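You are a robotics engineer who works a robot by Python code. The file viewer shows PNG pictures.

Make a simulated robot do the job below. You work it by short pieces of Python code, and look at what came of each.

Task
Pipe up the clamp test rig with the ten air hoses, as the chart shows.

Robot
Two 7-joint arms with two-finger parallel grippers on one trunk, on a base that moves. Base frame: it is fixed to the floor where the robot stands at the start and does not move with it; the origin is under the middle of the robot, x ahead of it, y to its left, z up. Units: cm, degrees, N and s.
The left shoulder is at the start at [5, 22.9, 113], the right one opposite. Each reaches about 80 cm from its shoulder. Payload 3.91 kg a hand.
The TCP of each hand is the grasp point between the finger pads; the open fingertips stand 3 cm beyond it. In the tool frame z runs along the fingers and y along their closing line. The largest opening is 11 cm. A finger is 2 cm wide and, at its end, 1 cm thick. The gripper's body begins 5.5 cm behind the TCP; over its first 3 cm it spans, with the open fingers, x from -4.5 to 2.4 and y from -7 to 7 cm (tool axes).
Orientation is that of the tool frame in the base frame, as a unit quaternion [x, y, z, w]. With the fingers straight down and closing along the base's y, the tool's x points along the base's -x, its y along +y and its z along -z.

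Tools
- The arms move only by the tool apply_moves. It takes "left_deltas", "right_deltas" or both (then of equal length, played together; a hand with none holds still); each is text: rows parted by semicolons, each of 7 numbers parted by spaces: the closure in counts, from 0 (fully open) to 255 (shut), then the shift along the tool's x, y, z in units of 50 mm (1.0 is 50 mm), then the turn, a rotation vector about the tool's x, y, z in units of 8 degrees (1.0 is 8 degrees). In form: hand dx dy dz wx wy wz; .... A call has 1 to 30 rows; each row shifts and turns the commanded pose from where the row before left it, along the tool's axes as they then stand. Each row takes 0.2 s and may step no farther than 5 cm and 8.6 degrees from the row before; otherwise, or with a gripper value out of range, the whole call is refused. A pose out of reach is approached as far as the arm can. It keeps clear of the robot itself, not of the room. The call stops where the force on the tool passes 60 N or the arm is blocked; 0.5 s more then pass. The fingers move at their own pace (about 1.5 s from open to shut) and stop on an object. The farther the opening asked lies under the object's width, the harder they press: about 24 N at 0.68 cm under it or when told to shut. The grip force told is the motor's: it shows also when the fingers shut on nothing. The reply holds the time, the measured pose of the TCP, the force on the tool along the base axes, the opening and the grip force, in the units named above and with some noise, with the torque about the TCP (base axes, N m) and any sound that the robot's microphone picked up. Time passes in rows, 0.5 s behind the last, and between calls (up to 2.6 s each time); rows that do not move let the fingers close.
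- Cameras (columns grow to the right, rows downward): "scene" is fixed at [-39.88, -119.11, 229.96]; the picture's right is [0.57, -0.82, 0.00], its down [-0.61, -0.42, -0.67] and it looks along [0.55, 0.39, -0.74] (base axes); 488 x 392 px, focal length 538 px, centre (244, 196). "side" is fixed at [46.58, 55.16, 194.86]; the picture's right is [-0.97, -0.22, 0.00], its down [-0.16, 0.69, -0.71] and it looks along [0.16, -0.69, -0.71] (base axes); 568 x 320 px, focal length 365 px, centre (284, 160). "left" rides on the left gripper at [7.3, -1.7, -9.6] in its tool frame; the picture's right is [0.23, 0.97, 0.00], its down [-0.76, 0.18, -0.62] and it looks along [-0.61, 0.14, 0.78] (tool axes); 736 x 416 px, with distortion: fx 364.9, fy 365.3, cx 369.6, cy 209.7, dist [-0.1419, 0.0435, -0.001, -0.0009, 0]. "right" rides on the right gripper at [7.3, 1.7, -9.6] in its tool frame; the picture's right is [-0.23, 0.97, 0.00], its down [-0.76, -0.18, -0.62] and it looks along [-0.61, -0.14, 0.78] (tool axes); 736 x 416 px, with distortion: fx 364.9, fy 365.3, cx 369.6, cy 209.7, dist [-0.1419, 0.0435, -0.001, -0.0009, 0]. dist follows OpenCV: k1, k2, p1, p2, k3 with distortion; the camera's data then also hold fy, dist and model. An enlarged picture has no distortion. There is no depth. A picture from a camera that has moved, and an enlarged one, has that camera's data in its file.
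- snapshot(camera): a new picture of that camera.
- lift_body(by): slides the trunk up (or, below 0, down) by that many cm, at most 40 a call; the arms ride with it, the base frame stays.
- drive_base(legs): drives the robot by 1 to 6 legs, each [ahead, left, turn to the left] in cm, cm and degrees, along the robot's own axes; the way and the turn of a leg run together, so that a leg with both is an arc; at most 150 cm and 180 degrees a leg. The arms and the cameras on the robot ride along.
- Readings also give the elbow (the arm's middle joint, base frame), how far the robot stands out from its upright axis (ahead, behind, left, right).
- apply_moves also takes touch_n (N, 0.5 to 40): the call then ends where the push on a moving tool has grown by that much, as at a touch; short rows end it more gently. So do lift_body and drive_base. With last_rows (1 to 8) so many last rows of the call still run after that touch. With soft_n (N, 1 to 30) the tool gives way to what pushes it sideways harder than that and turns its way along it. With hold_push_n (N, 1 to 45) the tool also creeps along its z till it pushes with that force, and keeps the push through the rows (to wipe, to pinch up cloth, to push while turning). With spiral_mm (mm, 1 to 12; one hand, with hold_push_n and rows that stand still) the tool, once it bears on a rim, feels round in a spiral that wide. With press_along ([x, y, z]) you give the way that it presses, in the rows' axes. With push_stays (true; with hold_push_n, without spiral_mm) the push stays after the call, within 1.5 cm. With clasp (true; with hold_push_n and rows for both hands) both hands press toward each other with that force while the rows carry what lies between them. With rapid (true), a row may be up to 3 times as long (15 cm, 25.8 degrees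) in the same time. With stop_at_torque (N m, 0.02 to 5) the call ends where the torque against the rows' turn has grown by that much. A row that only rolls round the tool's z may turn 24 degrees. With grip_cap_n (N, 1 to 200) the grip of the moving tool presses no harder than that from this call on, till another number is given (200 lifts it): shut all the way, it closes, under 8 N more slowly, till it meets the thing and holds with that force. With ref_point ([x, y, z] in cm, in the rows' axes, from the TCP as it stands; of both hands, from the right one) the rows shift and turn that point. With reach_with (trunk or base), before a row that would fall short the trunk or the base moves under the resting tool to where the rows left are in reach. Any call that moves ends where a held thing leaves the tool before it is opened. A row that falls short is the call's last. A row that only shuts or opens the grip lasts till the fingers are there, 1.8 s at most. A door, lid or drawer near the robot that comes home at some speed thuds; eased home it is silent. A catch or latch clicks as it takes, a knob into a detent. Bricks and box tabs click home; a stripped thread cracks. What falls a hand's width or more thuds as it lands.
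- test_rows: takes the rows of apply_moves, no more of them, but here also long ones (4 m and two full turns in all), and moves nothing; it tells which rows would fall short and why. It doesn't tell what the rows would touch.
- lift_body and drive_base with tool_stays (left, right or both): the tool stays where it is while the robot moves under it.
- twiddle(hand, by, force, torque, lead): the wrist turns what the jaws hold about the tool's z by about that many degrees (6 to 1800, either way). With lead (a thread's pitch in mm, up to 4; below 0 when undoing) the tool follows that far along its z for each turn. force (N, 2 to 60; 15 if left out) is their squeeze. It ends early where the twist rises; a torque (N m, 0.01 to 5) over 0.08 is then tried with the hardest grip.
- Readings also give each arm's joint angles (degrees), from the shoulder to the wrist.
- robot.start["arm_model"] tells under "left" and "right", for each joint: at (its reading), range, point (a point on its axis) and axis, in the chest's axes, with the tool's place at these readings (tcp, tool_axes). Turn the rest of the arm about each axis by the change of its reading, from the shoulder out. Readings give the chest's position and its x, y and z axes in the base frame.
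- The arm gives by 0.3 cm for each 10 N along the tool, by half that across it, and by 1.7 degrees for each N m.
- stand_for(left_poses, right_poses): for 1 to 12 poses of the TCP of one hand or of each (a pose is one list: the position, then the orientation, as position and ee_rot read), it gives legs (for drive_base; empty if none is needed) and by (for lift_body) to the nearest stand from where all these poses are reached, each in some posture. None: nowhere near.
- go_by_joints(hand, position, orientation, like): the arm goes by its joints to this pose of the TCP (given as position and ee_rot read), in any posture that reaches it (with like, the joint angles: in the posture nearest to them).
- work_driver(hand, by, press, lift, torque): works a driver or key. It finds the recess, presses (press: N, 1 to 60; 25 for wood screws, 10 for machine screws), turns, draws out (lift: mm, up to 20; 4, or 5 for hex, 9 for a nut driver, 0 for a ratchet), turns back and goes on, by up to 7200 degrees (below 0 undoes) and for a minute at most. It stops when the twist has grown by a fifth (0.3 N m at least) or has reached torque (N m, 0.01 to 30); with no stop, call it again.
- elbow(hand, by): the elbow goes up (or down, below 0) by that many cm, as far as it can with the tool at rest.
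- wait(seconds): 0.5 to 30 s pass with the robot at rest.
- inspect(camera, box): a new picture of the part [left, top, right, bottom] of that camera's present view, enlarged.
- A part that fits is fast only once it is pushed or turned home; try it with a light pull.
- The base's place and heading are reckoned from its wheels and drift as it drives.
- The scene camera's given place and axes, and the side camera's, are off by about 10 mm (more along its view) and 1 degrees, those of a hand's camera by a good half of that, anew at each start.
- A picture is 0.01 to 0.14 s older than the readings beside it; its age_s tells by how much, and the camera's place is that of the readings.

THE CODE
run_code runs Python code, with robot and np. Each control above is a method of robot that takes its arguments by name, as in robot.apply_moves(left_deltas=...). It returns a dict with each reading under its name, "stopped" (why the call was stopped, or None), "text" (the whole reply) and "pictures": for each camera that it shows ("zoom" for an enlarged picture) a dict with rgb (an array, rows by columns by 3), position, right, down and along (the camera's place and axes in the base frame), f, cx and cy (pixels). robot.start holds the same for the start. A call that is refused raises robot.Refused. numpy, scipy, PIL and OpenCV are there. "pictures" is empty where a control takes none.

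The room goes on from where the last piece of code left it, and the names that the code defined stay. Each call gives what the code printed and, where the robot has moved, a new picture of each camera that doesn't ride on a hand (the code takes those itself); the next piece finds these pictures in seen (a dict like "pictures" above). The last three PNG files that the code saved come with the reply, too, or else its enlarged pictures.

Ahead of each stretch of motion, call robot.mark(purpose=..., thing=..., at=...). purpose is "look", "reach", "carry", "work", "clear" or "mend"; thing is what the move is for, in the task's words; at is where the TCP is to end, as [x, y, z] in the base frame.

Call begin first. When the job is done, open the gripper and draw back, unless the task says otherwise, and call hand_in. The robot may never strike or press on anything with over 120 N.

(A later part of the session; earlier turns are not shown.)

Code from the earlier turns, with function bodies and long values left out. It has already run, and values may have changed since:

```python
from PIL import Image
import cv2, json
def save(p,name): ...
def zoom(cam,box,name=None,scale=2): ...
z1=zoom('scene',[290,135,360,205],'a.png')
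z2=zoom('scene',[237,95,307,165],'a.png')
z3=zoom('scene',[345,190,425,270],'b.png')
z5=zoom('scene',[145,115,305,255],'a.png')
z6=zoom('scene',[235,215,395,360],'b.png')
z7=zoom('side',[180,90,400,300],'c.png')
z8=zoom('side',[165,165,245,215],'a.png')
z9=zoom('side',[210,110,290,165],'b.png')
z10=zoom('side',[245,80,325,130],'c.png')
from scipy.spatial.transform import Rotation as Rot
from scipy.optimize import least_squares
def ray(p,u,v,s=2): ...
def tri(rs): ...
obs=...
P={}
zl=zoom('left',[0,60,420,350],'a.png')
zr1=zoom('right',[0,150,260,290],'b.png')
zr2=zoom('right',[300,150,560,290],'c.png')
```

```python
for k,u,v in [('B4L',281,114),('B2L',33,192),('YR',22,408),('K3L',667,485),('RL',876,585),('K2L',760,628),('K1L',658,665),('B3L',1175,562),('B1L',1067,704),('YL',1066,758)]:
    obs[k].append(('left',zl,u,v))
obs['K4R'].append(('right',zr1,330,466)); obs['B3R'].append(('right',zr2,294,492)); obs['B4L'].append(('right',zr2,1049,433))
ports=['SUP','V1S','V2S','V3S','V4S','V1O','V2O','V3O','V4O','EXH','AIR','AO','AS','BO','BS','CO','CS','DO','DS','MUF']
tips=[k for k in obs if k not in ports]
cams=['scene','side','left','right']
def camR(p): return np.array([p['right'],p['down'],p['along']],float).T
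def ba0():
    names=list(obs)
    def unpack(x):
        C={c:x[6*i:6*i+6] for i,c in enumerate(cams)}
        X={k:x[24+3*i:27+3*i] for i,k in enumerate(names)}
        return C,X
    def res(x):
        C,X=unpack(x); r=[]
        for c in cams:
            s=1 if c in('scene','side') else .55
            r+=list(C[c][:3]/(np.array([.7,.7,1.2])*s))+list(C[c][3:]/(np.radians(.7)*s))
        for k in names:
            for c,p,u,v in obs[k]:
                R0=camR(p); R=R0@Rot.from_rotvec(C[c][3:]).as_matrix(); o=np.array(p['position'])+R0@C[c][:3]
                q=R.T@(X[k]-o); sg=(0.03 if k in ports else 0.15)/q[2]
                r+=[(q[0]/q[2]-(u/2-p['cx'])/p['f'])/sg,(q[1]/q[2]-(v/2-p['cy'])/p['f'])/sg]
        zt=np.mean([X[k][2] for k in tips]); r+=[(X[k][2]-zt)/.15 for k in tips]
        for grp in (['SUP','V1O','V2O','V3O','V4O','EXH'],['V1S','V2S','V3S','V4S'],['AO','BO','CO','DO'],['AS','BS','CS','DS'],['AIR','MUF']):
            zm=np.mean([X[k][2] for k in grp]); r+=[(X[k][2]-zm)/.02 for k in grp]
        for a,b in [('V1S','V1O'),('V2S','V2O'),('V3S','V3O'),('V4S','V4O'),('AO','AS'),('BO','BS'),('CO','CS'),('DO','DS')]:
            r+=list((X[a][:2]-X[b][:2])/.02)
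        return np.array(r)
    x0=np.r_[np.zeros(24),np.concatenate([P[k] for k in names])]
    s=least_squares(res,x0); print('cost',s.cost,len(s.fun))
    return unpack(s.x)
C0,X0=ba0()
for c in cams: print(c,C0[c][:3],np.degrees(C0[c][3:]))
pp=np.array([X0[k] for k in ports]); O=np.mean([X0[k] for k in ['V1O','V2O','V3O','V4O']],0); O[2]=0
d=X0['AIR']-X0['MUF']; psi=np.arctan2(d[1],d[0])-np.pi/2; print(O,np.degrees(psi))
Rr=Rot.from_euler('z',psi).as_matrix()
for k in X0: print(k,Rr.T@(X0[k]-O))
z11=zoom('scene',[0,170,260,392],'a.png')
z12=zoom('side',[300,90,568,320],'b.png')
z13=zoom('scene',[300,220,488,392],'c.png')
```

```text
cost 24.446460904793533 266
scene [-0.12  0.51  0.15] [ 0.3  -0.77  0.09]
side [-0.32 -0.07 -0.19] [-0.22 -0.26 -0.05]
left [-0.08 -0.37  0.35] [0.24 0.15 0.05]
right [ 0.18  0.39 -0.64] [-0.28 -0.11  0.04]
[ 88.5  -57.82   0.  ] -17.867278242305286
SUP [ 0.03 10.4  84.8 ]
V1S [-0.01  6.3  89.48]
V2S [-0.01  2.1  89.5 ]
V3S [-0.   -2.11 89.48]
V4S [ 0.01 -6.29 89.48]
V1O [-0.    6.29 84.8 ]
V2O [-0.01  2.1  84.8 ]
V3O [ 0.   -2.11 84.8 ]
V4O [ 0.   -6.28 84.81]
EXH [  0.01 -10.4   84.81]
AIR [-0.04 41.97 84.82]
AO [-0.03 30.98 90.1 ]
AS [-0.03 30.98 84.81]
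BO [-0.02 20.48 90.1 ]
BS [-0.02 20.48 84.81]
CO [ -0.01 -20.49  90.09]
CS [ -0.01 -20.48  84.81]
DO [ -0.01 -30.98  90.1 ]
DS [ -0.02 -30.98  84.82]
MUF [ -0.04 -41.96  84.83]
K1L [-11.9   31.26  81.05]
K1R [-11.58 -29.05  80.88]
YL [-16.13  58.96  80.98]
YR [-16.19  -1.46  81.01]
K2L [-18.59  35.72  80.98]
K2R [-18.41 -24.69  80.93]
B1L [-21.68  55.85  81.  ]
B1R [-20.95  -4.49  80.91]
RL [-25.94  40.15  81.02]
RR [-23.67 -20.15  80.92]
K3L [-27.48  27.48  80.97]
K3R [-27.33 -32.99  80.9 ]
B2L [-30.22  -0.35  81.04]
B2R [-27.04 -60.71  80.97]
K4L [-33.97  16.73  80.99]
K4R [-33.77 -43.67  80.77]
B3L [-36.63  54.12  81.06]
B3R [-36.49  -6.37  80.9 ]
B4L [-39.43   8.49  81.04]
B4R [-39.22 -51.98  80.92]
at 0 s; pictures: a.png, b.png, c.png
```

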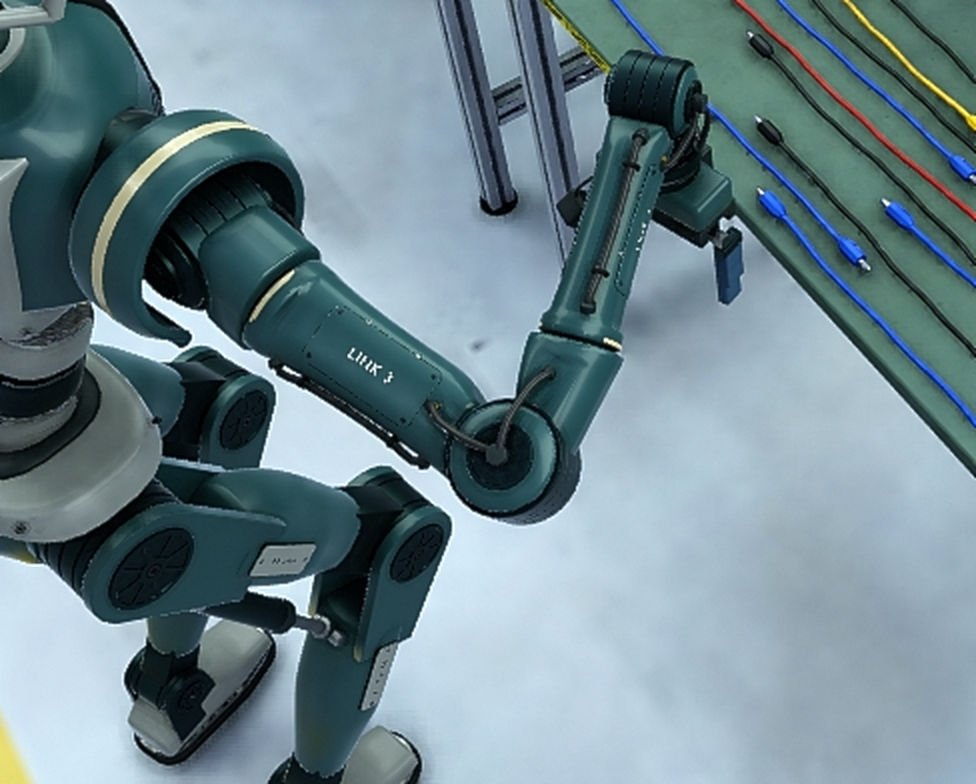

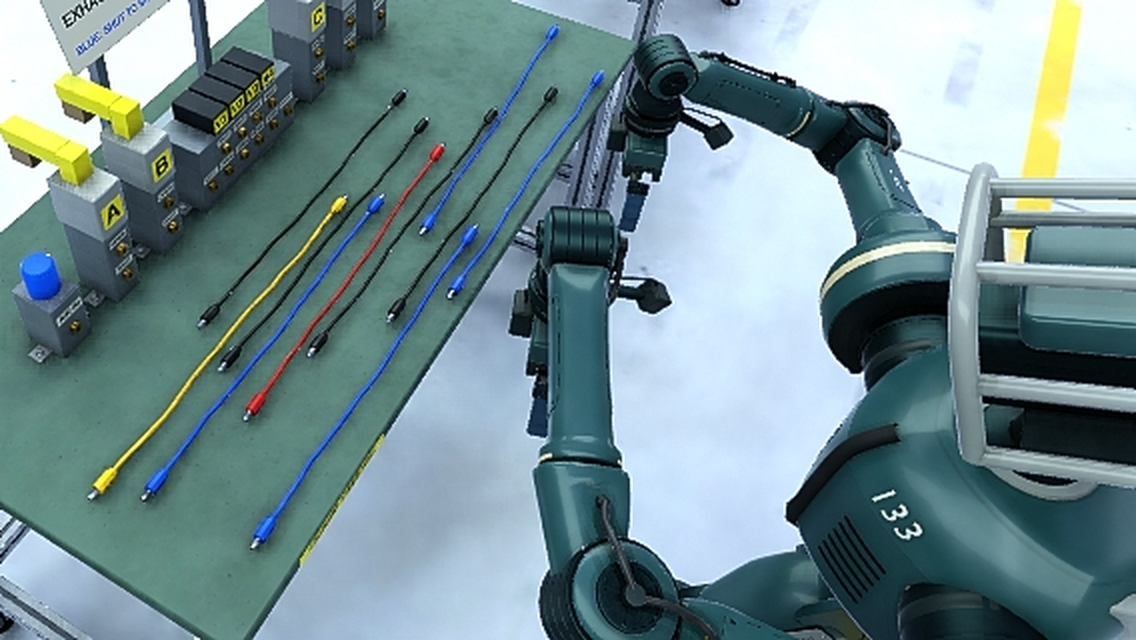

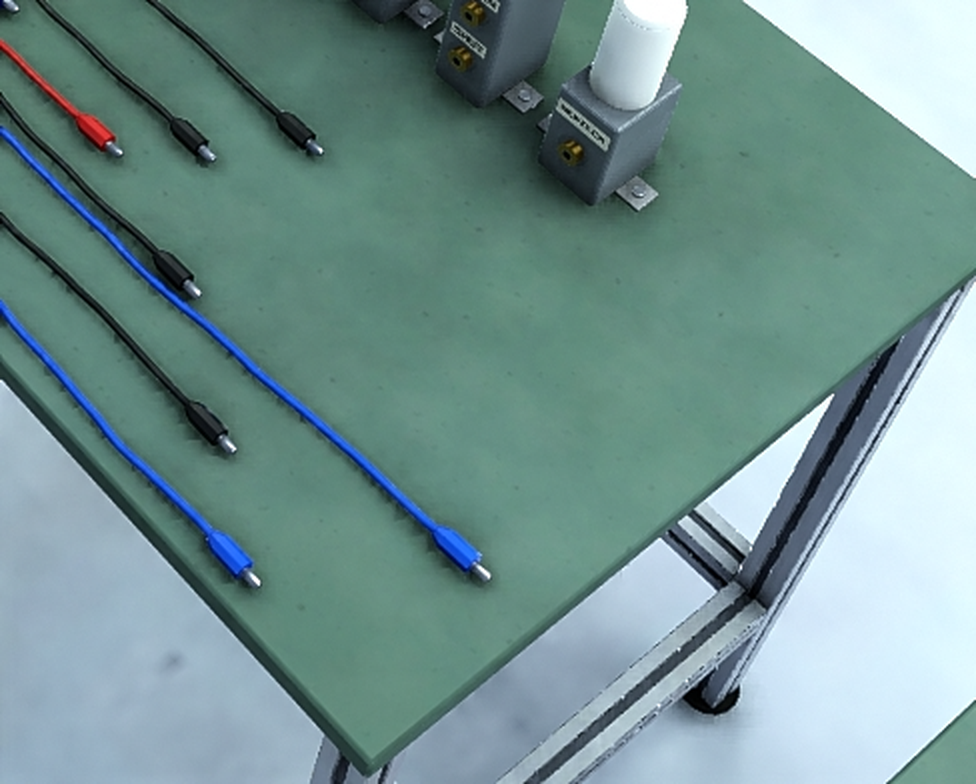

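```python
def corr(p,c,C):
    q=dict(p); R0=camR(p); R=R0@Rot.from_rotvec(C[c][3:]).as_matrix()
    q['position']=np.array(p['position'])+R0@C[c][:3]; q['right'],q['down'],q['along']=R.T; return q
def onz(p,u,v,z,s=2):
    o,d=ray(p,u,v,s); return o+d*(z-o[2])/d[2]
torig=lambda X: Rr.T@(np.asarray(X)-O)
q=corr(zr2,'right',C0)
for u,v in [(292,492),(358,494),(475,498),(513,502),(1049,433),(991,430),(870,424),(824,420)]: print(torig(onz(q,u,v,80.9)))
def width(q,a,b,X):
    (o,d1),(o,d2)=ray(q,*a),ray(q,*b); return np.arccos(d1@d2)*np.linalg.norm(X-o)
print('plug w',width(q,(400,460),(399,534),X0['B3R']),width(q,(940,388),(937,463),X0['B4L']),'tip',width(q,(330,475),(329,510),X0['B3R']),'hose',width(q,(700,496),(700,524),X0['B3R']))
q=corr(z13,'scene',C0); print('corner',torig(onz(q,370,757,80)))
q=corr(zl,'left',C0); print('corner',torig(onz(q,1368,562,80)))
print('robot',torig([0,0,0]))
# robot body
qs=corr(z11,'scene',C0); 
for nm,u,v,y in [('knee',452,530,-14),('pelvis',160,440,-8),('toe',275,640,10)]:
    o,d=ray(qs,u,v); print(nm,o+d*(y-o[1])/d[1])
qs=corr(z12,'side',C0); o,d=ray(qs,787,518); print('chest',o+d*(0-o[1])/d[1])
AM=robot.start['arm_model']
def fk(h,qd):
    m=AM[h]; R=np.eye(3); t=np.zeros(3); pts=[]
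    for i in range(7):
        a=np.array(m['axis'][i]); a/=np.linalg.norm(a); p=np.array(m['point'][i])
        pts.append(R@p+t)
        Ri=Rot.from_rotvec(a*np.radians(qd[i]-m['at'][i])).as_matrix()
        t=R@(p-Ri@p)+t; R=R@Ri
    return R@np.array(m['tcp'])+t, R@np.array(m['tool_axes']).T, np.array(pts)
for h in AM:
    q0=list(AM[h]['at'])
    for e in (2,20,40,60,144):
        q0[3]=e; p,R,pts=fk(h,q0); print(h,e,np.linalg.norm(pts[5]-pts[1]))
```

```text
[-36.52  -6.53  80.9 ]
[-36.57  -5.17  80.9 ]
[-36.65  -2.74  80.9 ]
[-36.61  -1.94  80.9 ]
[-39.36   8.59  80.9 ]
[-39.35   7.41  80.9 ]
[-39.31   4.94  80.9 ]
[-39.34   4.    80.9 ]
plug w 1.528080586174741 1.5297043816606193 tip 0.7229807306778281 hose 0.5705447039306296
corner [-41.31 -64.47  80.  ]
corner [-41.51  64.69  80.  ]
robot [-101.97   27.87    0.  ]
knee [ 22.41 -14.    33.93]
pelvis [-0.18 -8.   76.93]
toe [ 7.54 10.    3.41]
chest [ 16.12   0.   102.99]
left 2 61.06187684674447
left 20 60.76964858030793
left 40 58.69202461166187
left 60 54.83164734959142
left 144 22.676141488260086
right 2 61.05623446165904
right 20 60.76383782215106
right 40 58.68618580052286
right 60 54.82594755565525
right 144 22.672529791500235
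at 0 s; pictures: none, as the robot has not moved
```

```python
TH=np.radians(30)
def toolR(yaw,roll=0.,th=None):
    # plug axis horizontal at yaw (deg); hand leans back by th; camera on the hose side; roll>0 leans the hand to the left
    th=TH if th is None else th
    z=np.array([np.sin(th),0,-np.cos(th)]); y=np.array([0,1.,0]); x=np.cross(y,z)
    return Rot.from_euler('z',yaw,degrees=True).as_matrix()@Rot.from_euler('x',-roll,degrees=True).as_matrix()@np.array([x,y,z]).T
def ik(h,p,R,q0,w=0.0):
    lo=np.array([a for a,b in AM[h]['range']]);hi=np.array([b for a,b in AM[h]['range']])
    mid=(lo+hi)/2; half=(hi-lo)/2
    def res(q):
        pp,RR,_=fk(h,q); return np.r_[(pp-p),30*Rot.from_matrix(RR@R.T).as_rotvec(),0.05*((q-mid)/half)**5,0.0003*(q-q0)]
    s=least_squares(res,np.clip(q0,lo+.01,hi-.01),bounds=(lo,hi)); return s.x,np.linalg.norm(s.fun[:6])
PR={k:Rr.T@(X0[k]-O) for k in X0}
def grasp_pose(k):
    sg=1 if k[-1]=='L' else -1; R=toolR(90*sg); G=PR[k]-np.array([0,sg*2.6,0]); G[2]=80.75
    return G-2.7*R[:,2],R
def port_pose(k,roll=0,back=1.3):
    R=toolR(0,roll); G=PR[k]-np.array([back,0,0]); return G-2.7*R[:,2],R
jobs=[('K1','AO','V2O',0,0),('K2','V3O','DO',0,0),('Y','EXH','MUF',0,0),('B1','AS','V2S',40,0),('R','AIR','SUP',0,0),('K3','V1O','CO',0,0),('B2','V3S','DS',0,-40),('K4','BO','V4O',0,0),('B3','BS','V4S',40,0),('B4','V1S','CS',0,-40)]
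def evalstand(cx,cy,cz):
    c=np.array([cx,cy,cz]); q={h:np.array(AM[h]['at']) for h in AM}
    for hose,pl,pr,rl,rr_ in jobs:
        for h,e,pt,ro in(('left','L',pl,rl),('right','R',pr,rr_)):
            out=[]
            for p,R in (grasp_pose(hose+e),port_pose(pt,ro)):
                q[h],err=ik(h,p-c,R,q[h]); out.append('%s e%.1f'%(np.round(q[h]).astype(int),err))
            print(hose,h[0],pt,*out)
evalstand(-64,0,113)
```

```text
K1 l AO [  87   31 -111   80 -108   91  -37] e0.0 [  93   51 -102   85 -107   57 -139] e0.0
K1 r V2O [  72   30  -86   78   56 -104  138] e0.0 [ 79   4 -90  64  53 -70  67] e0.0
K2 l V3O [  88   45 -113   99 -112   92  -32] e0.0 [  87    3 -104   64 -116   63 -109] e0.0
K2 r DO [  86   29 -109   95   73  -97  159] e0.0 [ 89  51 -95  85  71 -59  40] e0.0
Y l EXH [  81   64 -102   77 -119   78  -68] e0.0 [  82  -14  -98   43 -119   66 -114] e0.0
Y r MUF [  82  -14 -107   51   81 -101  156] e0.0 [ 80  58 -92  73  78 -50  20] e0.0
B1 l AS [  78   72 -100   95 -123   83  -60] e0.0 [  47   48  -40   68  -85   57 -172] e0.0
B1 r V2S [  88   -6 -114   73   89  -96  169] e0.0 [  92    4 -102   66   68  -67   70] e0.0
R l AIR [  76   62 -100  116 -122   98  -32] e0.0 [  83   57  -97   73 -100   48 -159] e0.0
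R r SUP [  88   24 -112  103   78  -98  172] e0.0 [ 81 -14 -97  43  60 -66  65] e0.0
K3 l V1O [  91   38 -118  117 -107   95   -8] e0.0 [  90   16 -107   76 -116   60 -109] e0.0
K3 r CO [  82   51 -107  119   64 -100  162] e0.0 [ 89  39 -95  87  65 -64  54] e0.0
B2 l V3S [  87  -13 -113   82  -87   98    6] e0.0 [  94    3 -106   66 -109   65 -109] e0.0
B2 r DS [ 71  84 -94 100  55 -79 116] e0.0 [ 51  51 -51  68 102 -53   7] e0.0
K4 l BO [  94   14 -121  119  -94   91   14] e0.0 [  97   38 -107   87 -109   58 -123] e0.0
K4 r V4O [  49   77  -76  130   49 -101  145] e0.0 [ 75  18 -85  76  50 -72  63] e0.0
B3 l BS [  69   95 -100  125 -132   83  -49] e0.0 [  57   47  -64   79  -88   43 -153] e0.0
B3 r V4S [  62    7  -91   97   65 -115  172] e8.6 [ 85  19 -91  78  59 -72  64] e0.0
B4 l V1S [  91   -3 -117  114  -87   92   26] e0.0 [  96   17 -108   78 -110   62 -110] e0.0
B4 r CS [ 64  97 -97 132  46 -84 136] e0.0 [ 56  47 -62  78  91 -43  27] e0.0
at 0 s; pictures: none, as the robot has not moved
```

```python
g1=zoom('side',[325,165,420,255],'a.png')
g2=zoom('scene',[155,180,235,262],'b.png')
g3=zoom('scene',[75,105,145,180],'c.png')
```

```text
at 0 s; pictures: a.png, b.png, c.png
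```

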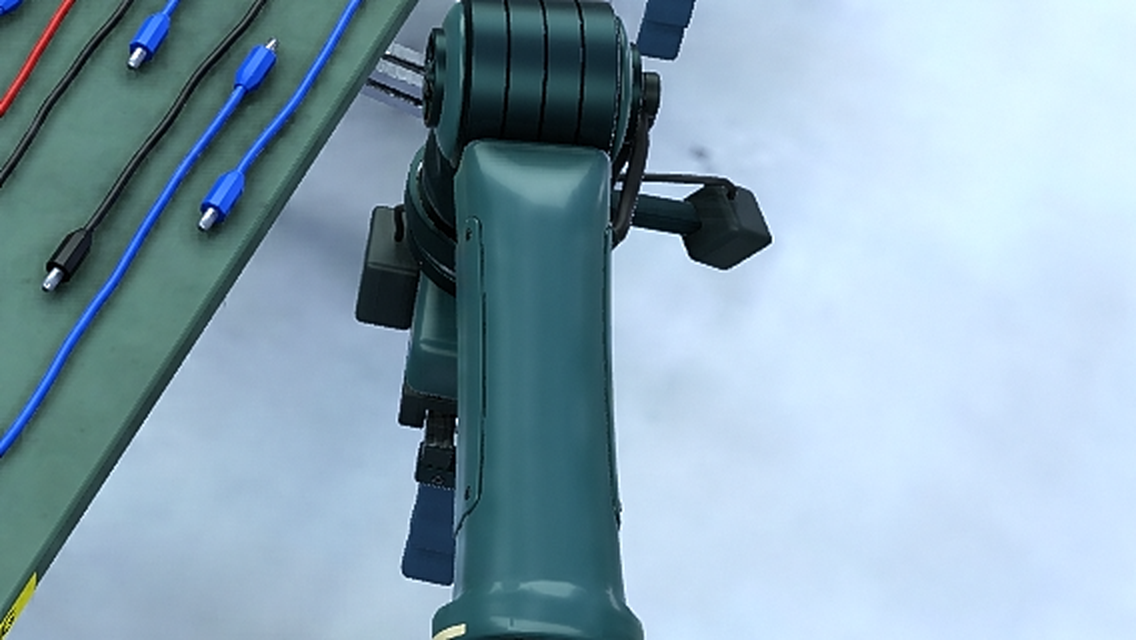

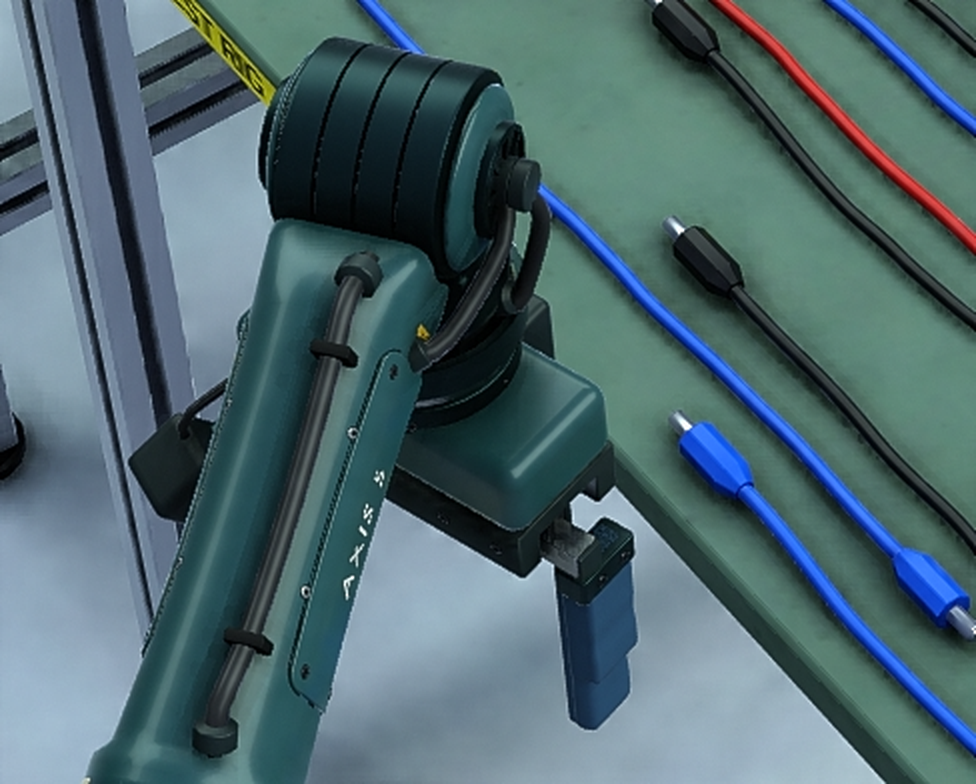

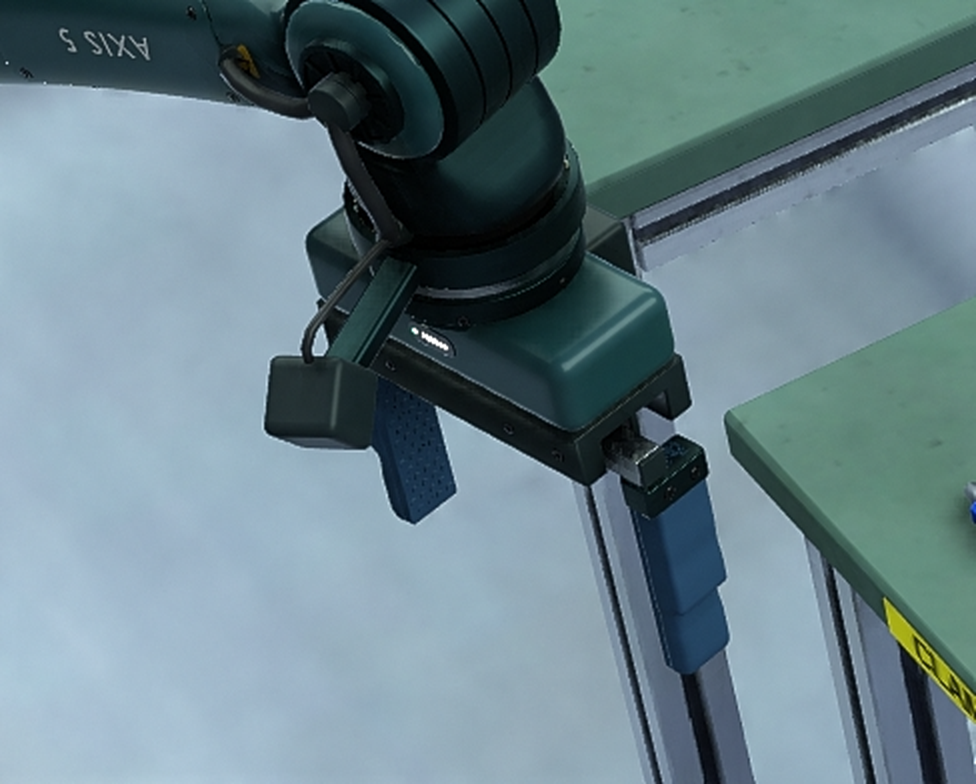

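```python
TH=np.radians(25)
def evalstand(cx,cy,cz,q=None):
    c=np.array([cx,cy,cz]); q={h:np.array([87,31,-111,80,-108,91,-37.]) for h in AM}
    for hose,pl,pr,rl,rr_ in jobs:
        for h,e,pt,ro in(('left','L',pl,rl),('right','R',pr,rr_)):
            out=[]
            for p,R in (grasp_pose(hose+e),port_pose(pt,ro*45/40)):
                q[h],err=ik(h,p-c,R,q[h]); out.append('%s e%.1f'%(np.round(q[h]).astype(int),err))
            print(hose,h[0],pt,*out)
evalstand(-63,0,113)
c=np.array([-63,0,113.])
p,R=grasp_pose('K1R'); p=p+np.array([-8,4,16])
qe,err=ik('right',p-c,R,np.array([87,31,-111,80,-108,91,-37.])); print(p,qe,err)
qs=np.array(AM['right']['at'])
for t in np.linspace(0,1,11):
    pp,RR,pts=fk('right',qs+(qe-qs)*t); print(round(t,1),pp+c,RR[:,2],pts[3]+c)
```

```text
K1 l AO [  88   35 -110   84 -106   88  -38] e0.0 [  93   50 -100   83 -102   62 -142] e0.0
K1 r V2O [  88   32 -110   83 -104   89  -36] e0.0 [  87    2 -102   62 -110   66 -113] e0.0
K2 l V3O [  87   50 -109  102 -111   90  -33] e0.0 [  86    2 -101   62 -111   67 -113] e0.0
K2 r DO [  90   32 -114   99 -103   90  -20] e0.0 [  94   50 -101   83 -102   61 -142] e0.0
Y l EXH [  80   67  -99   78 -115   77  -72] e0.0 [  82  -15  -96   40 -114   69 -119] e0.0
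Y r MUF [  85  -10 -109   60  -93   95  -19] e0.0 [  86   56 -100   71  -96   53 -162] e0.0
B1 l AS [  76   76  -97   96 -119   81  -63] e0.0 [  42   43  -26   66  -90   69 -172] e1.1
B1 r V2S [  90   -2 -113   80  -90   92   -8] e0.0 [  93    3 -103   64 -104   68 -113] e0.0
R l AIR [  66   67  -87  118 -123   98  -36] e0.0 [  80   57  -90   71 -100   56 -162] e0.0
R r SUP [  92   26 -116  107  -99   90   -7] e0.0 [  84  -15  -99   40 -110   67 -118] e0.0
K3 l V1O [  88   43 -114  120 -109   94   -9] e0.0 [  89   16 -104   74 -111   64 -114] e0.0
K3 r CO [  88   54 -113  122 -113   93  -18] e0.0 [  93   38 -100   85 -106   65 -128] e0.0
B2 l V3S [  88  -10 -111   89  -88   94    8] e0.0 [  93    3 -103   64 -104   68 -113] e0.0
B2 r DS [  75   87  -97  100 -120   76  -68] e0.0 [  42   43  -26   66  -90   69 -172] e1.1
K4 l BO [  93   19 -119  123  -97   89   15] e0.0 [  96   38 -105   85 -104   63 -127] e0.0
K4 r V4O [  35   81  -61  131 -128   96  -38] e0.0 [  79   17  -89   74 -121   72 -118] e0.0
B3 l BS [  69   99  -99  125 -127   78  -54] e0.0 [  50   44  -51   75  -84   52 -161] e0.0
B3 r V4S [  90   -1 -114  111  -89   91   22] e0.0 [  95   17 -105   76 -105   66 -115] e0.0
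B4 l V1S [  89    1 -115  119  -91   91   28] e0.0 [  95   17 -105   76 -105   66 -115] e0.0
B4 r CS [  67  102  -99  132 -130   79  -49] e0.0 [  50   44  -50   75  -84   53 -161] e0.0
[-19.58 -21.31  99.2 ] [ 117.48   33.45 -117.96  106.38  -81.31   95.72  -24.53] 3.737393584438472e-05
0.0 [-30.77 -46.34 101.04] [-0.  0. -1.] [-57.09 -53.43 107.35]
0.1 [-21.62 -46.67  99.81] [ 0.39 -0.06 -0.92] [-55.47 -52.78 104.9 ]
0.2 [-12.93 -45.2  102.22] [ 0.73 -0.11 -0.68] [-52.89 -51.86 103.01]
0.3 [ -6.28 -40.27 107.76] [ 0.95 -0.04 -0.32] [-49.57 -50.7  102.  ]
0.4 [ -3.4  -31.28 114.57] [0.98 0.18 0.06] [-45.82 -49.31 102.1 ]
0.5 [ -5.44 -19.38 119.56] [0.79 0.54 0.31] [-42.   -47.73 103.4 ]
0.6 [-11.7   -7.75 119.58] [0.41 0.87 0.27] [-38.49 -46.01 105.92]
0.7 [-19.1   -0.58 113.6 ] [ 0.01  1.   -0.08] [-35.64 -44.19 109.54]
0.8 [-23.62  -1.03 104.35] [-0.21  0.78 -0.59] [-33.77 -42.31 114.05]
0.9 [-23.15  -9.15  97.72] [-0.18  0.24 -0.95] [-33.09 -40.4  119.16]
1.0 [-19.58 -21.31  99.2 ] [ 0.   -0.42 -0.91] [-33.76 -38.51 124.55]
at 0 s; pictures: none, as the robot has not moved
```

```python
from math import comb
S=robot.start
def upd(r):
    global S
    if 'left_position' in r: S=r
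    return r
def pose(h,s=None):
    s=s or S
    return np.array(s[h+'_position'],float),Rot.from_quat(s[h+'_ee_rot']).as_matrix()
def cnt(w): return int(np.clip(round(255*(1-w/11.0)),0,255))
GR={'left':0,'right':0}
def bez(cp,t):
    n=len(cp)-1; return sum(comb(n,i)*t**i*(1-t)**(n-i)*np.asarray(c,float) for i,c in enumerate(cp))
def ease(t,a=0.25):
    # trapezoid speed profile
    t=min(max(t,0),1); v=1/(1-a)
    if t<a: return v*t*t/(2*a)
    if t>1-a: return 1-v*(1-t)**2/(2*a)
    return v*(t-a/2)
def seg(t,a,b): return min(max((t-a)/(b-a),0),1)
def slerp(R0,R1,t): return R0@Rot.from_rotvec(Rot.from_matrix(R0.T@R1).as_rotvec()*t).as_matrix()
def mkrows(start,poses,grips):
    p,R=start; out=[]; mx=[0,0]
    for (p1,R1),g in zip(poses,grips):
        d=R.T@(p1-p); w=np.degrees(Rot.from_matrix(R.T@R1).as_rotvec())
        mx=[max(mx[0],np.linalg.norm(d)),max(mx[1],np.linalg.norm(w))]
        out.append('%d '%g+' '.join('%.5f'%v for v in np.r_[d/5,w/8])); p,R=p1,R1
    return '; '.join(out),mx
def plan(paths,grips=None,vmax=4.0,wmax=8.0,nmin=2,hold=0):
    # paths: hand -> function of s in 0..1 giving (p,R) in the base frame
    grips=grips or {}
    for n in range(nmin,31-hold):
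        kw={}; ok=True
        for h,f in paths.items():
            ps=[f(ease((i+1)/n)) for i in range(n)]; ps+=[ps[-1]]*hold
            g=grips.get(h,GR[h]); gs=[g((i+1)/n) if callable(g) else g for i in range(n+hold)]
            txt,mx=mkrows(pose(h),ps,gs); kw[h+'_deltas']=txt
            ok&=mx[0]<=vmax and mx[1]<=wmax
        if ok: return kw,n
    raise Exception('too long %s'%mx)
def show(r,hs=('left','right')):
    print('t',r['time'],'stopped',r['stopped'])
    for h in hs:
        p,R=pose(h,r); print(' ',h,'rig',torig(p),'F',Rr.T@np.array(r[h+'_wrist_force']),'T',Rr.T@np.array(r[h+'_wrist_torque']),'open',r[h+'_opening'],'gf',r[h+'_gripper_force'],'q',np.round(r[h+'_joint angles']).astype(int))
    ex=[l for l in r['text'].split('\n') if not any(l.startswith(k) for k in ('time','left_','right_','trunk','robot x','stands','chest'))]
    if ex: print('  ',' | '.join(ex))
def run(kw,quiet=False,**opt):
    r=upd(robot.apply_moves(**kw,**opt))
    for h in ('left','right'):
        if h+'_deltas' in kw: GR[h]=int(kw[h+'_deltas'].split(';')[-1].split()[0])
    if not quiet: show(r,[h for h in('left','right') if h+'_deltas' in kw])
    return r
def curve(h,cps,R1,rot=(0,1)):
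    p0,R0=pose(h)
    return lambda s:(bez([p0]+list(cps),s),slerp(R0,R1,seg(s,*rot)))
readyL=(np.array([44,23.,95]),toolR(90)); readyR=(np.array([44,-21.,95]),toolR(-90))
kw,n=plan({'left':curve('left',[readyL[0]],readyL[1])},{'left':cnt(2.6)}); print(n)
print(robot.test_rows(**kw)['text'])
```

```text
16
every row is in reach
at 0 s; pictures: scene, side
```

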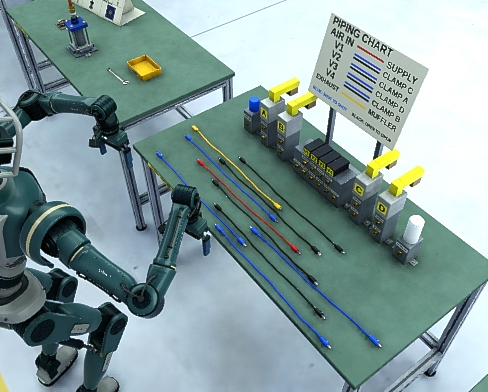

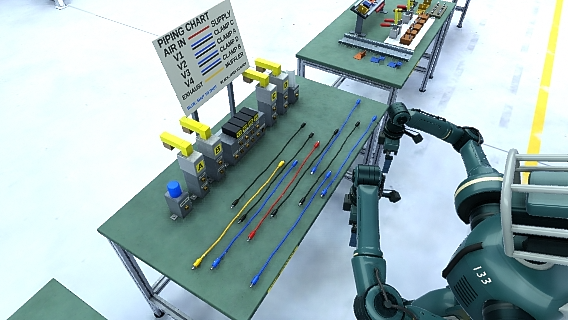

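```python
O_fix=O.copy(); Rr_fix=Rr.copy()
def proj(q,X):
    X=np.asarray(X,float); c=(X-np.array(q['position']))@camR(q)
    return np.stack([q['cx']+q['f']*c[...,0]/c[...,2],q['cy']+q.get('fy',q['f'])*c[...,1]/c[...,2]],-1)
BASEPIC={c:robot.start['pictures'][c] for c in('scene','side')}
def ortho(cam,X0_,X1_,Y0_,Y1_,z=80.85,res=12,mag=4.0):
    # top view in the rig frame: up = +X, left = +Y
    xs=np.arange(X1_,X0_,-1/res)-.5/res; ys=np.arange(Y1_,Y0_,-1/res)-.5/res
    XX,YY=np.meshgrid(xs,ys,indexing='ij'); W=np.stack([XX,YY,np.full_like(XX,z)],-1)@Rr_fix.T+O_fix
    b=corr(BASEPIC[cam],cam,C0); uv=proj(b,W); H,Wd=BASEPIC[cam]['rgb'].shape[:2]
    out=np.zeros(XX.shape+(3,),np.uint8); tw,th=Wd/mag,H/mag
    u0,v0=max(uv[...,0].min()-1,0),max(uv[...,1].min()-1,0)
    for l in np.arange(u0,min(uv[...,0].max(),Wd),tw-3):
        for t in np.arange(v0,min(uv[...,1].max(),H),th-3):
            l_,t_=min(l,Wd-tw),min(t,H-th)
            m=(uv[...,0]>l_+1)&(uv[...,0]<l_+tw-1)&(uv[...,1]>t_+1)&(uv[...,1]<t_+th-1)
            if not m.any(): continue
            p=robot.inspect(camera=cam,box=[int(l_),int(t_),int(l_+tw),int(t_+th)])['pictures']['zoom']
            w=proj(corr(p,cam,C0),W).astype(np.float32)-.5
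            im=cv2.remap(np.asarray(p['rgb']).astype(np.uint8),w[...,0],w[...,1],cv2.INTER_LINEAR); out[m]=im[m]
    return out
def grid(im,X1_,Y1_,res,step=10):
    im=im.copy(); H,W=im.shape[:2]
    for X in np.arange(np.floor(X1_/step)*step,X1_-H/res,-step):
        y=int((X1_-X)*res); cv2.line(im,(0,y),(12,y),(255,255,255),1); cv2.putText(im,'%d'%X,(14,y+4),0,.45,(255,255,255),1)
    for Y in np.arange(np.floor(Y1_/step)*step,Y1_-W/res,-step):
        x=int((Y1_-Y)*res); cv2.line(im,(x,0),(x,12),(255,255,255),1); cv2.putText(im,'%d'%Y,(x-8,26),0,.45,(255,255,255),1)
    return im
OR0={c:ortho(c,-44,2,-66,66) for c in('scene','side')}
Image.fromarray(np.vstack([grid(OR0[c],2,66,12) for c in OR0])).save('a.png')
```

```text
at 0 s; pictures: a.png
```

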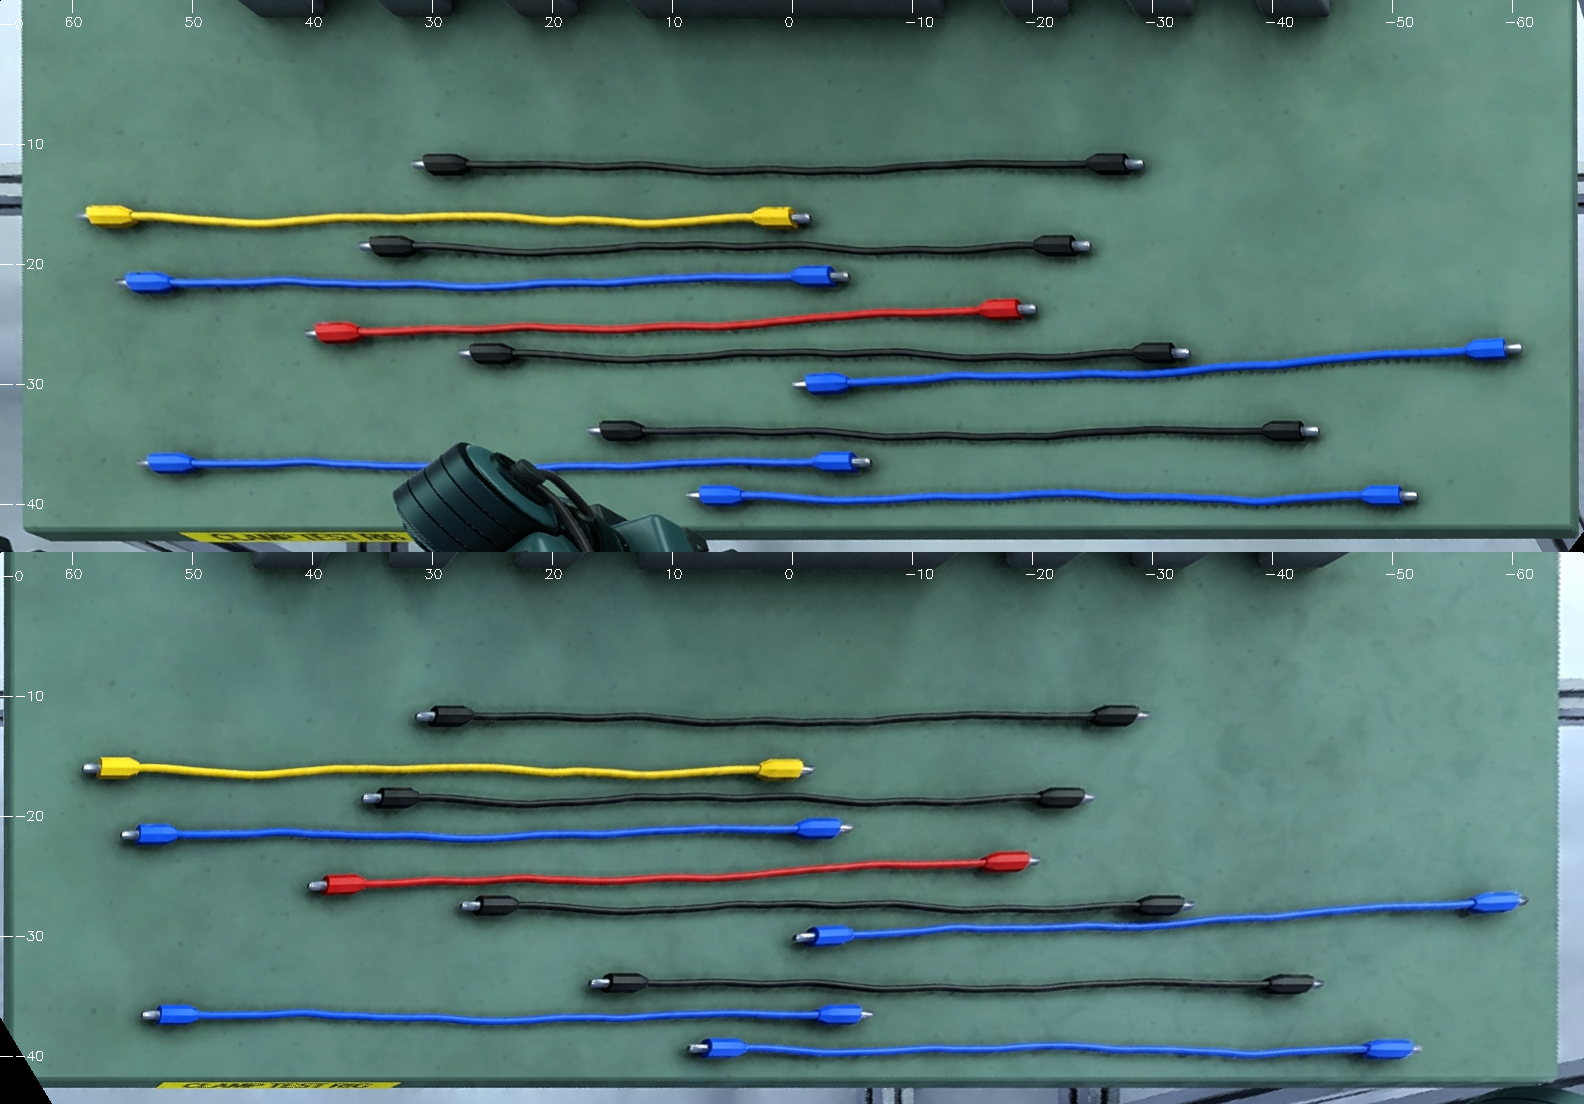

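```python
robot.mark(purpose='reach',thing='black air hose',at=list(readyL[0]))
r=run(kw); print(pose('left')[0],np.degrees(Rot.from_matrix(pose('left')[1].T@readyL[1]).as_rotvec()))
c=np.array(S['chest position'])
qe,err=ik('right',readyR[0]-c,readyR[1],np.array([87,31,-100,80,-108,91,-37.])); print(qe,err)
```

```text
t 3.6 stopped None
  left rig [-67.36  63.45  95.1 ] F [-0.55 -1.23 -0.1 ] T [ 0.04  0.01 -0.01] open 2.61 gf 0.1 q [ 104   39 -108  106  -93  100  -25]
   left joints allow a turn about the tool's z of: [140.0, -200.0]
[43.85 23.24 95.1 ] [ 0.1  -0.25  0.06]
[ 109.91   33.17 -116.27  105.13  -87.11   94.66  -22.73] 3.415230643807023e-05
at 4 s; pictures: scene, side
```

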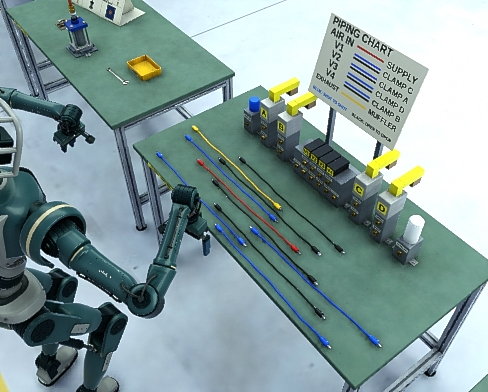

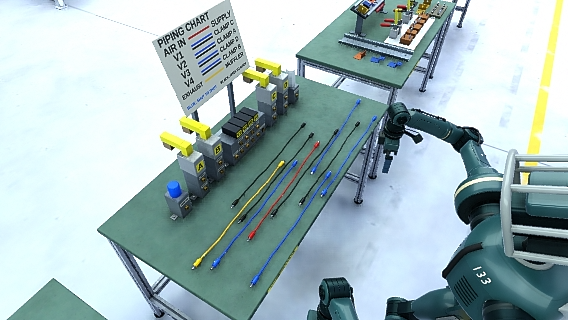

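```python
robot.mark(purpose='reach',thing='black air hose',at=list(readyR[0]))
try:
    r=upd(robot.go_by_joints(hand='right',position=list(readyR[0]),orientation=list(Rot.from_matrix(readyR[1]).as_quat()),like=[104,37,-108,105,-92,98,-23])); show(r)
except robot.Refused as e: print('refused',e)
```

```text
t 9.2 stopped None
  left rig [-67.35  63.42  95.13] F [0.22 0.28 0.3 ] T [ 0.01 -0.02  0.02] open 2.61 gf 0.2 q [ 105   39 -109  106  -92  100  -25]
  right rig [-53.75  21.43  95.11] F [-0.31  0.64  0.2 ] T [-0.01 -0.01 -0.03] open 10.99 gf 0.1 q [ 103   36 -107  105  -92  101  -23]
at 9 s; pictures: scene, side
```

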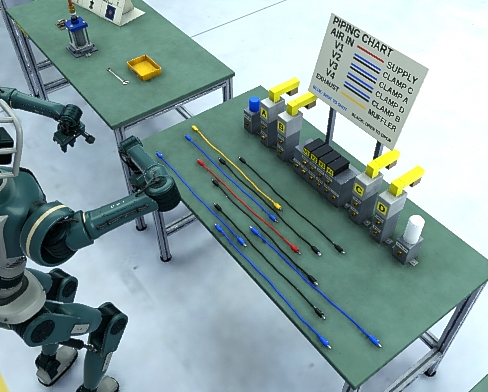

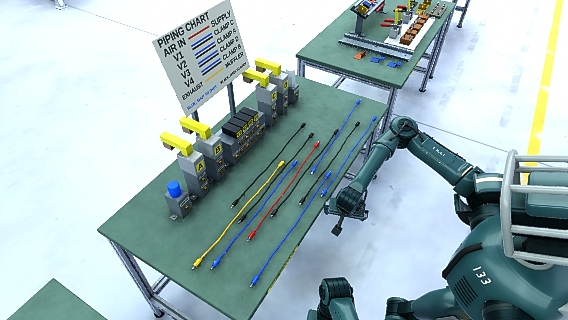

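```python
tgt=O+Rr@np.array([-63,0,0]); a=psi
v=Rot.from_euler('z',-a/2).as_matrix()@tgt/(np.sin(a/2)/(a/2)); print(tgt,v)
robot.mark(purpose='reach',thing='black air hose',at=list(tgt+Rr@readyL[0]))
r=upd(robot.drive_base(legs=[[float(v[0]),float(v[1]),float(np.degrees(a))]])); show(r); print(r['robot x, y, heading'],r['chest position'],r['chest axes'],r['stands out'])
```

```text
[ 28.54 -38.49   0.  ] [ 34.3  -33.72   0.  ]
t 12.8 stopped None
  left rig [-19.81  23.37  95.01] F [-0.21  0.98  0.4 ] T [-0.03 -0.01  0.01] open 2.61 gf 0.0 q [ 105   39 -109  106  -92  100  -25]
  right rig [-19.48 -20.81  95.06] F [1.2  0.18 0.  ] T [ 0.01 -0.01  0.04] open 10.99 gf 0.0 q [ 103   36 -107  105  -92  101  -23]
[28.11, -38.42, -17.6] [28.0, -38.3, 112.84] [[0.9536, -0.3011, 0.0003], [0.3011, 0.9536, -0.0005], [-0.0001, 0.0005, 1.0]] [51.0, 29.5, 47.6, 45.9]
at 13 s; pictures: scene, side
```

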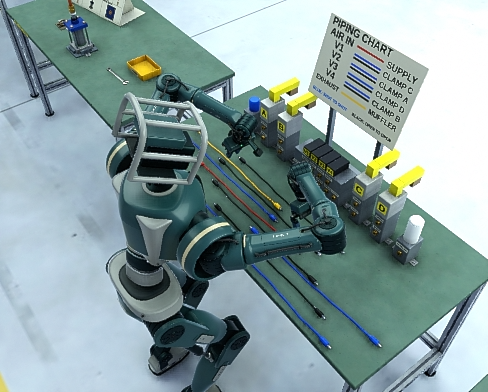

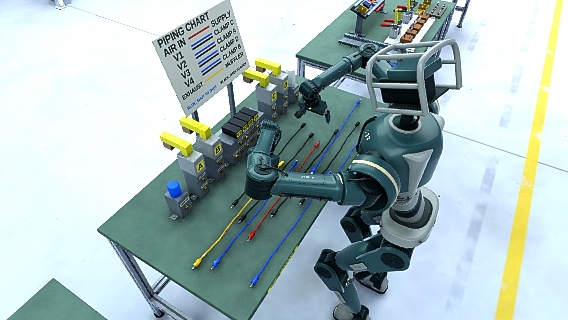

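```python
def snap(h,name=None,scale=2):
    r=robot.snapshot(camera=h); p=r['pictures'][h]
    if name:
        im=Image.fromarray(np.asarray(p['rgb']).astype(np.uint8)); im.resize((im.width*scale,im.height*scale),Image.LANCZOS).save(name)
    return p,r
pl,r=snap('left','a.png'); print(r.keys()); pr_,r=snap('right','b.png')
for i in range(4):
    p,_=snap('left'); print(p['position'],p['along'],p['age_s'])
```

```text
dict_keys(['stopped', 'text', 'taken', 'pictures'])
[ 75.32 -40.14 100.76] [ 0.13  0.88 -0.46] 0.026
[ 75.32 -40.14 100.76] [ 0.13  0.88 -0.46] 0.026
[ 75.32 -40.14 100.76] [ 0.13  0.88 -0.46] 0.026
[ 75.32 -40.14 100.76] [ 0.13  0.88 -0.46] 0.026
at 13 s; pictures: a.png, b.png
```

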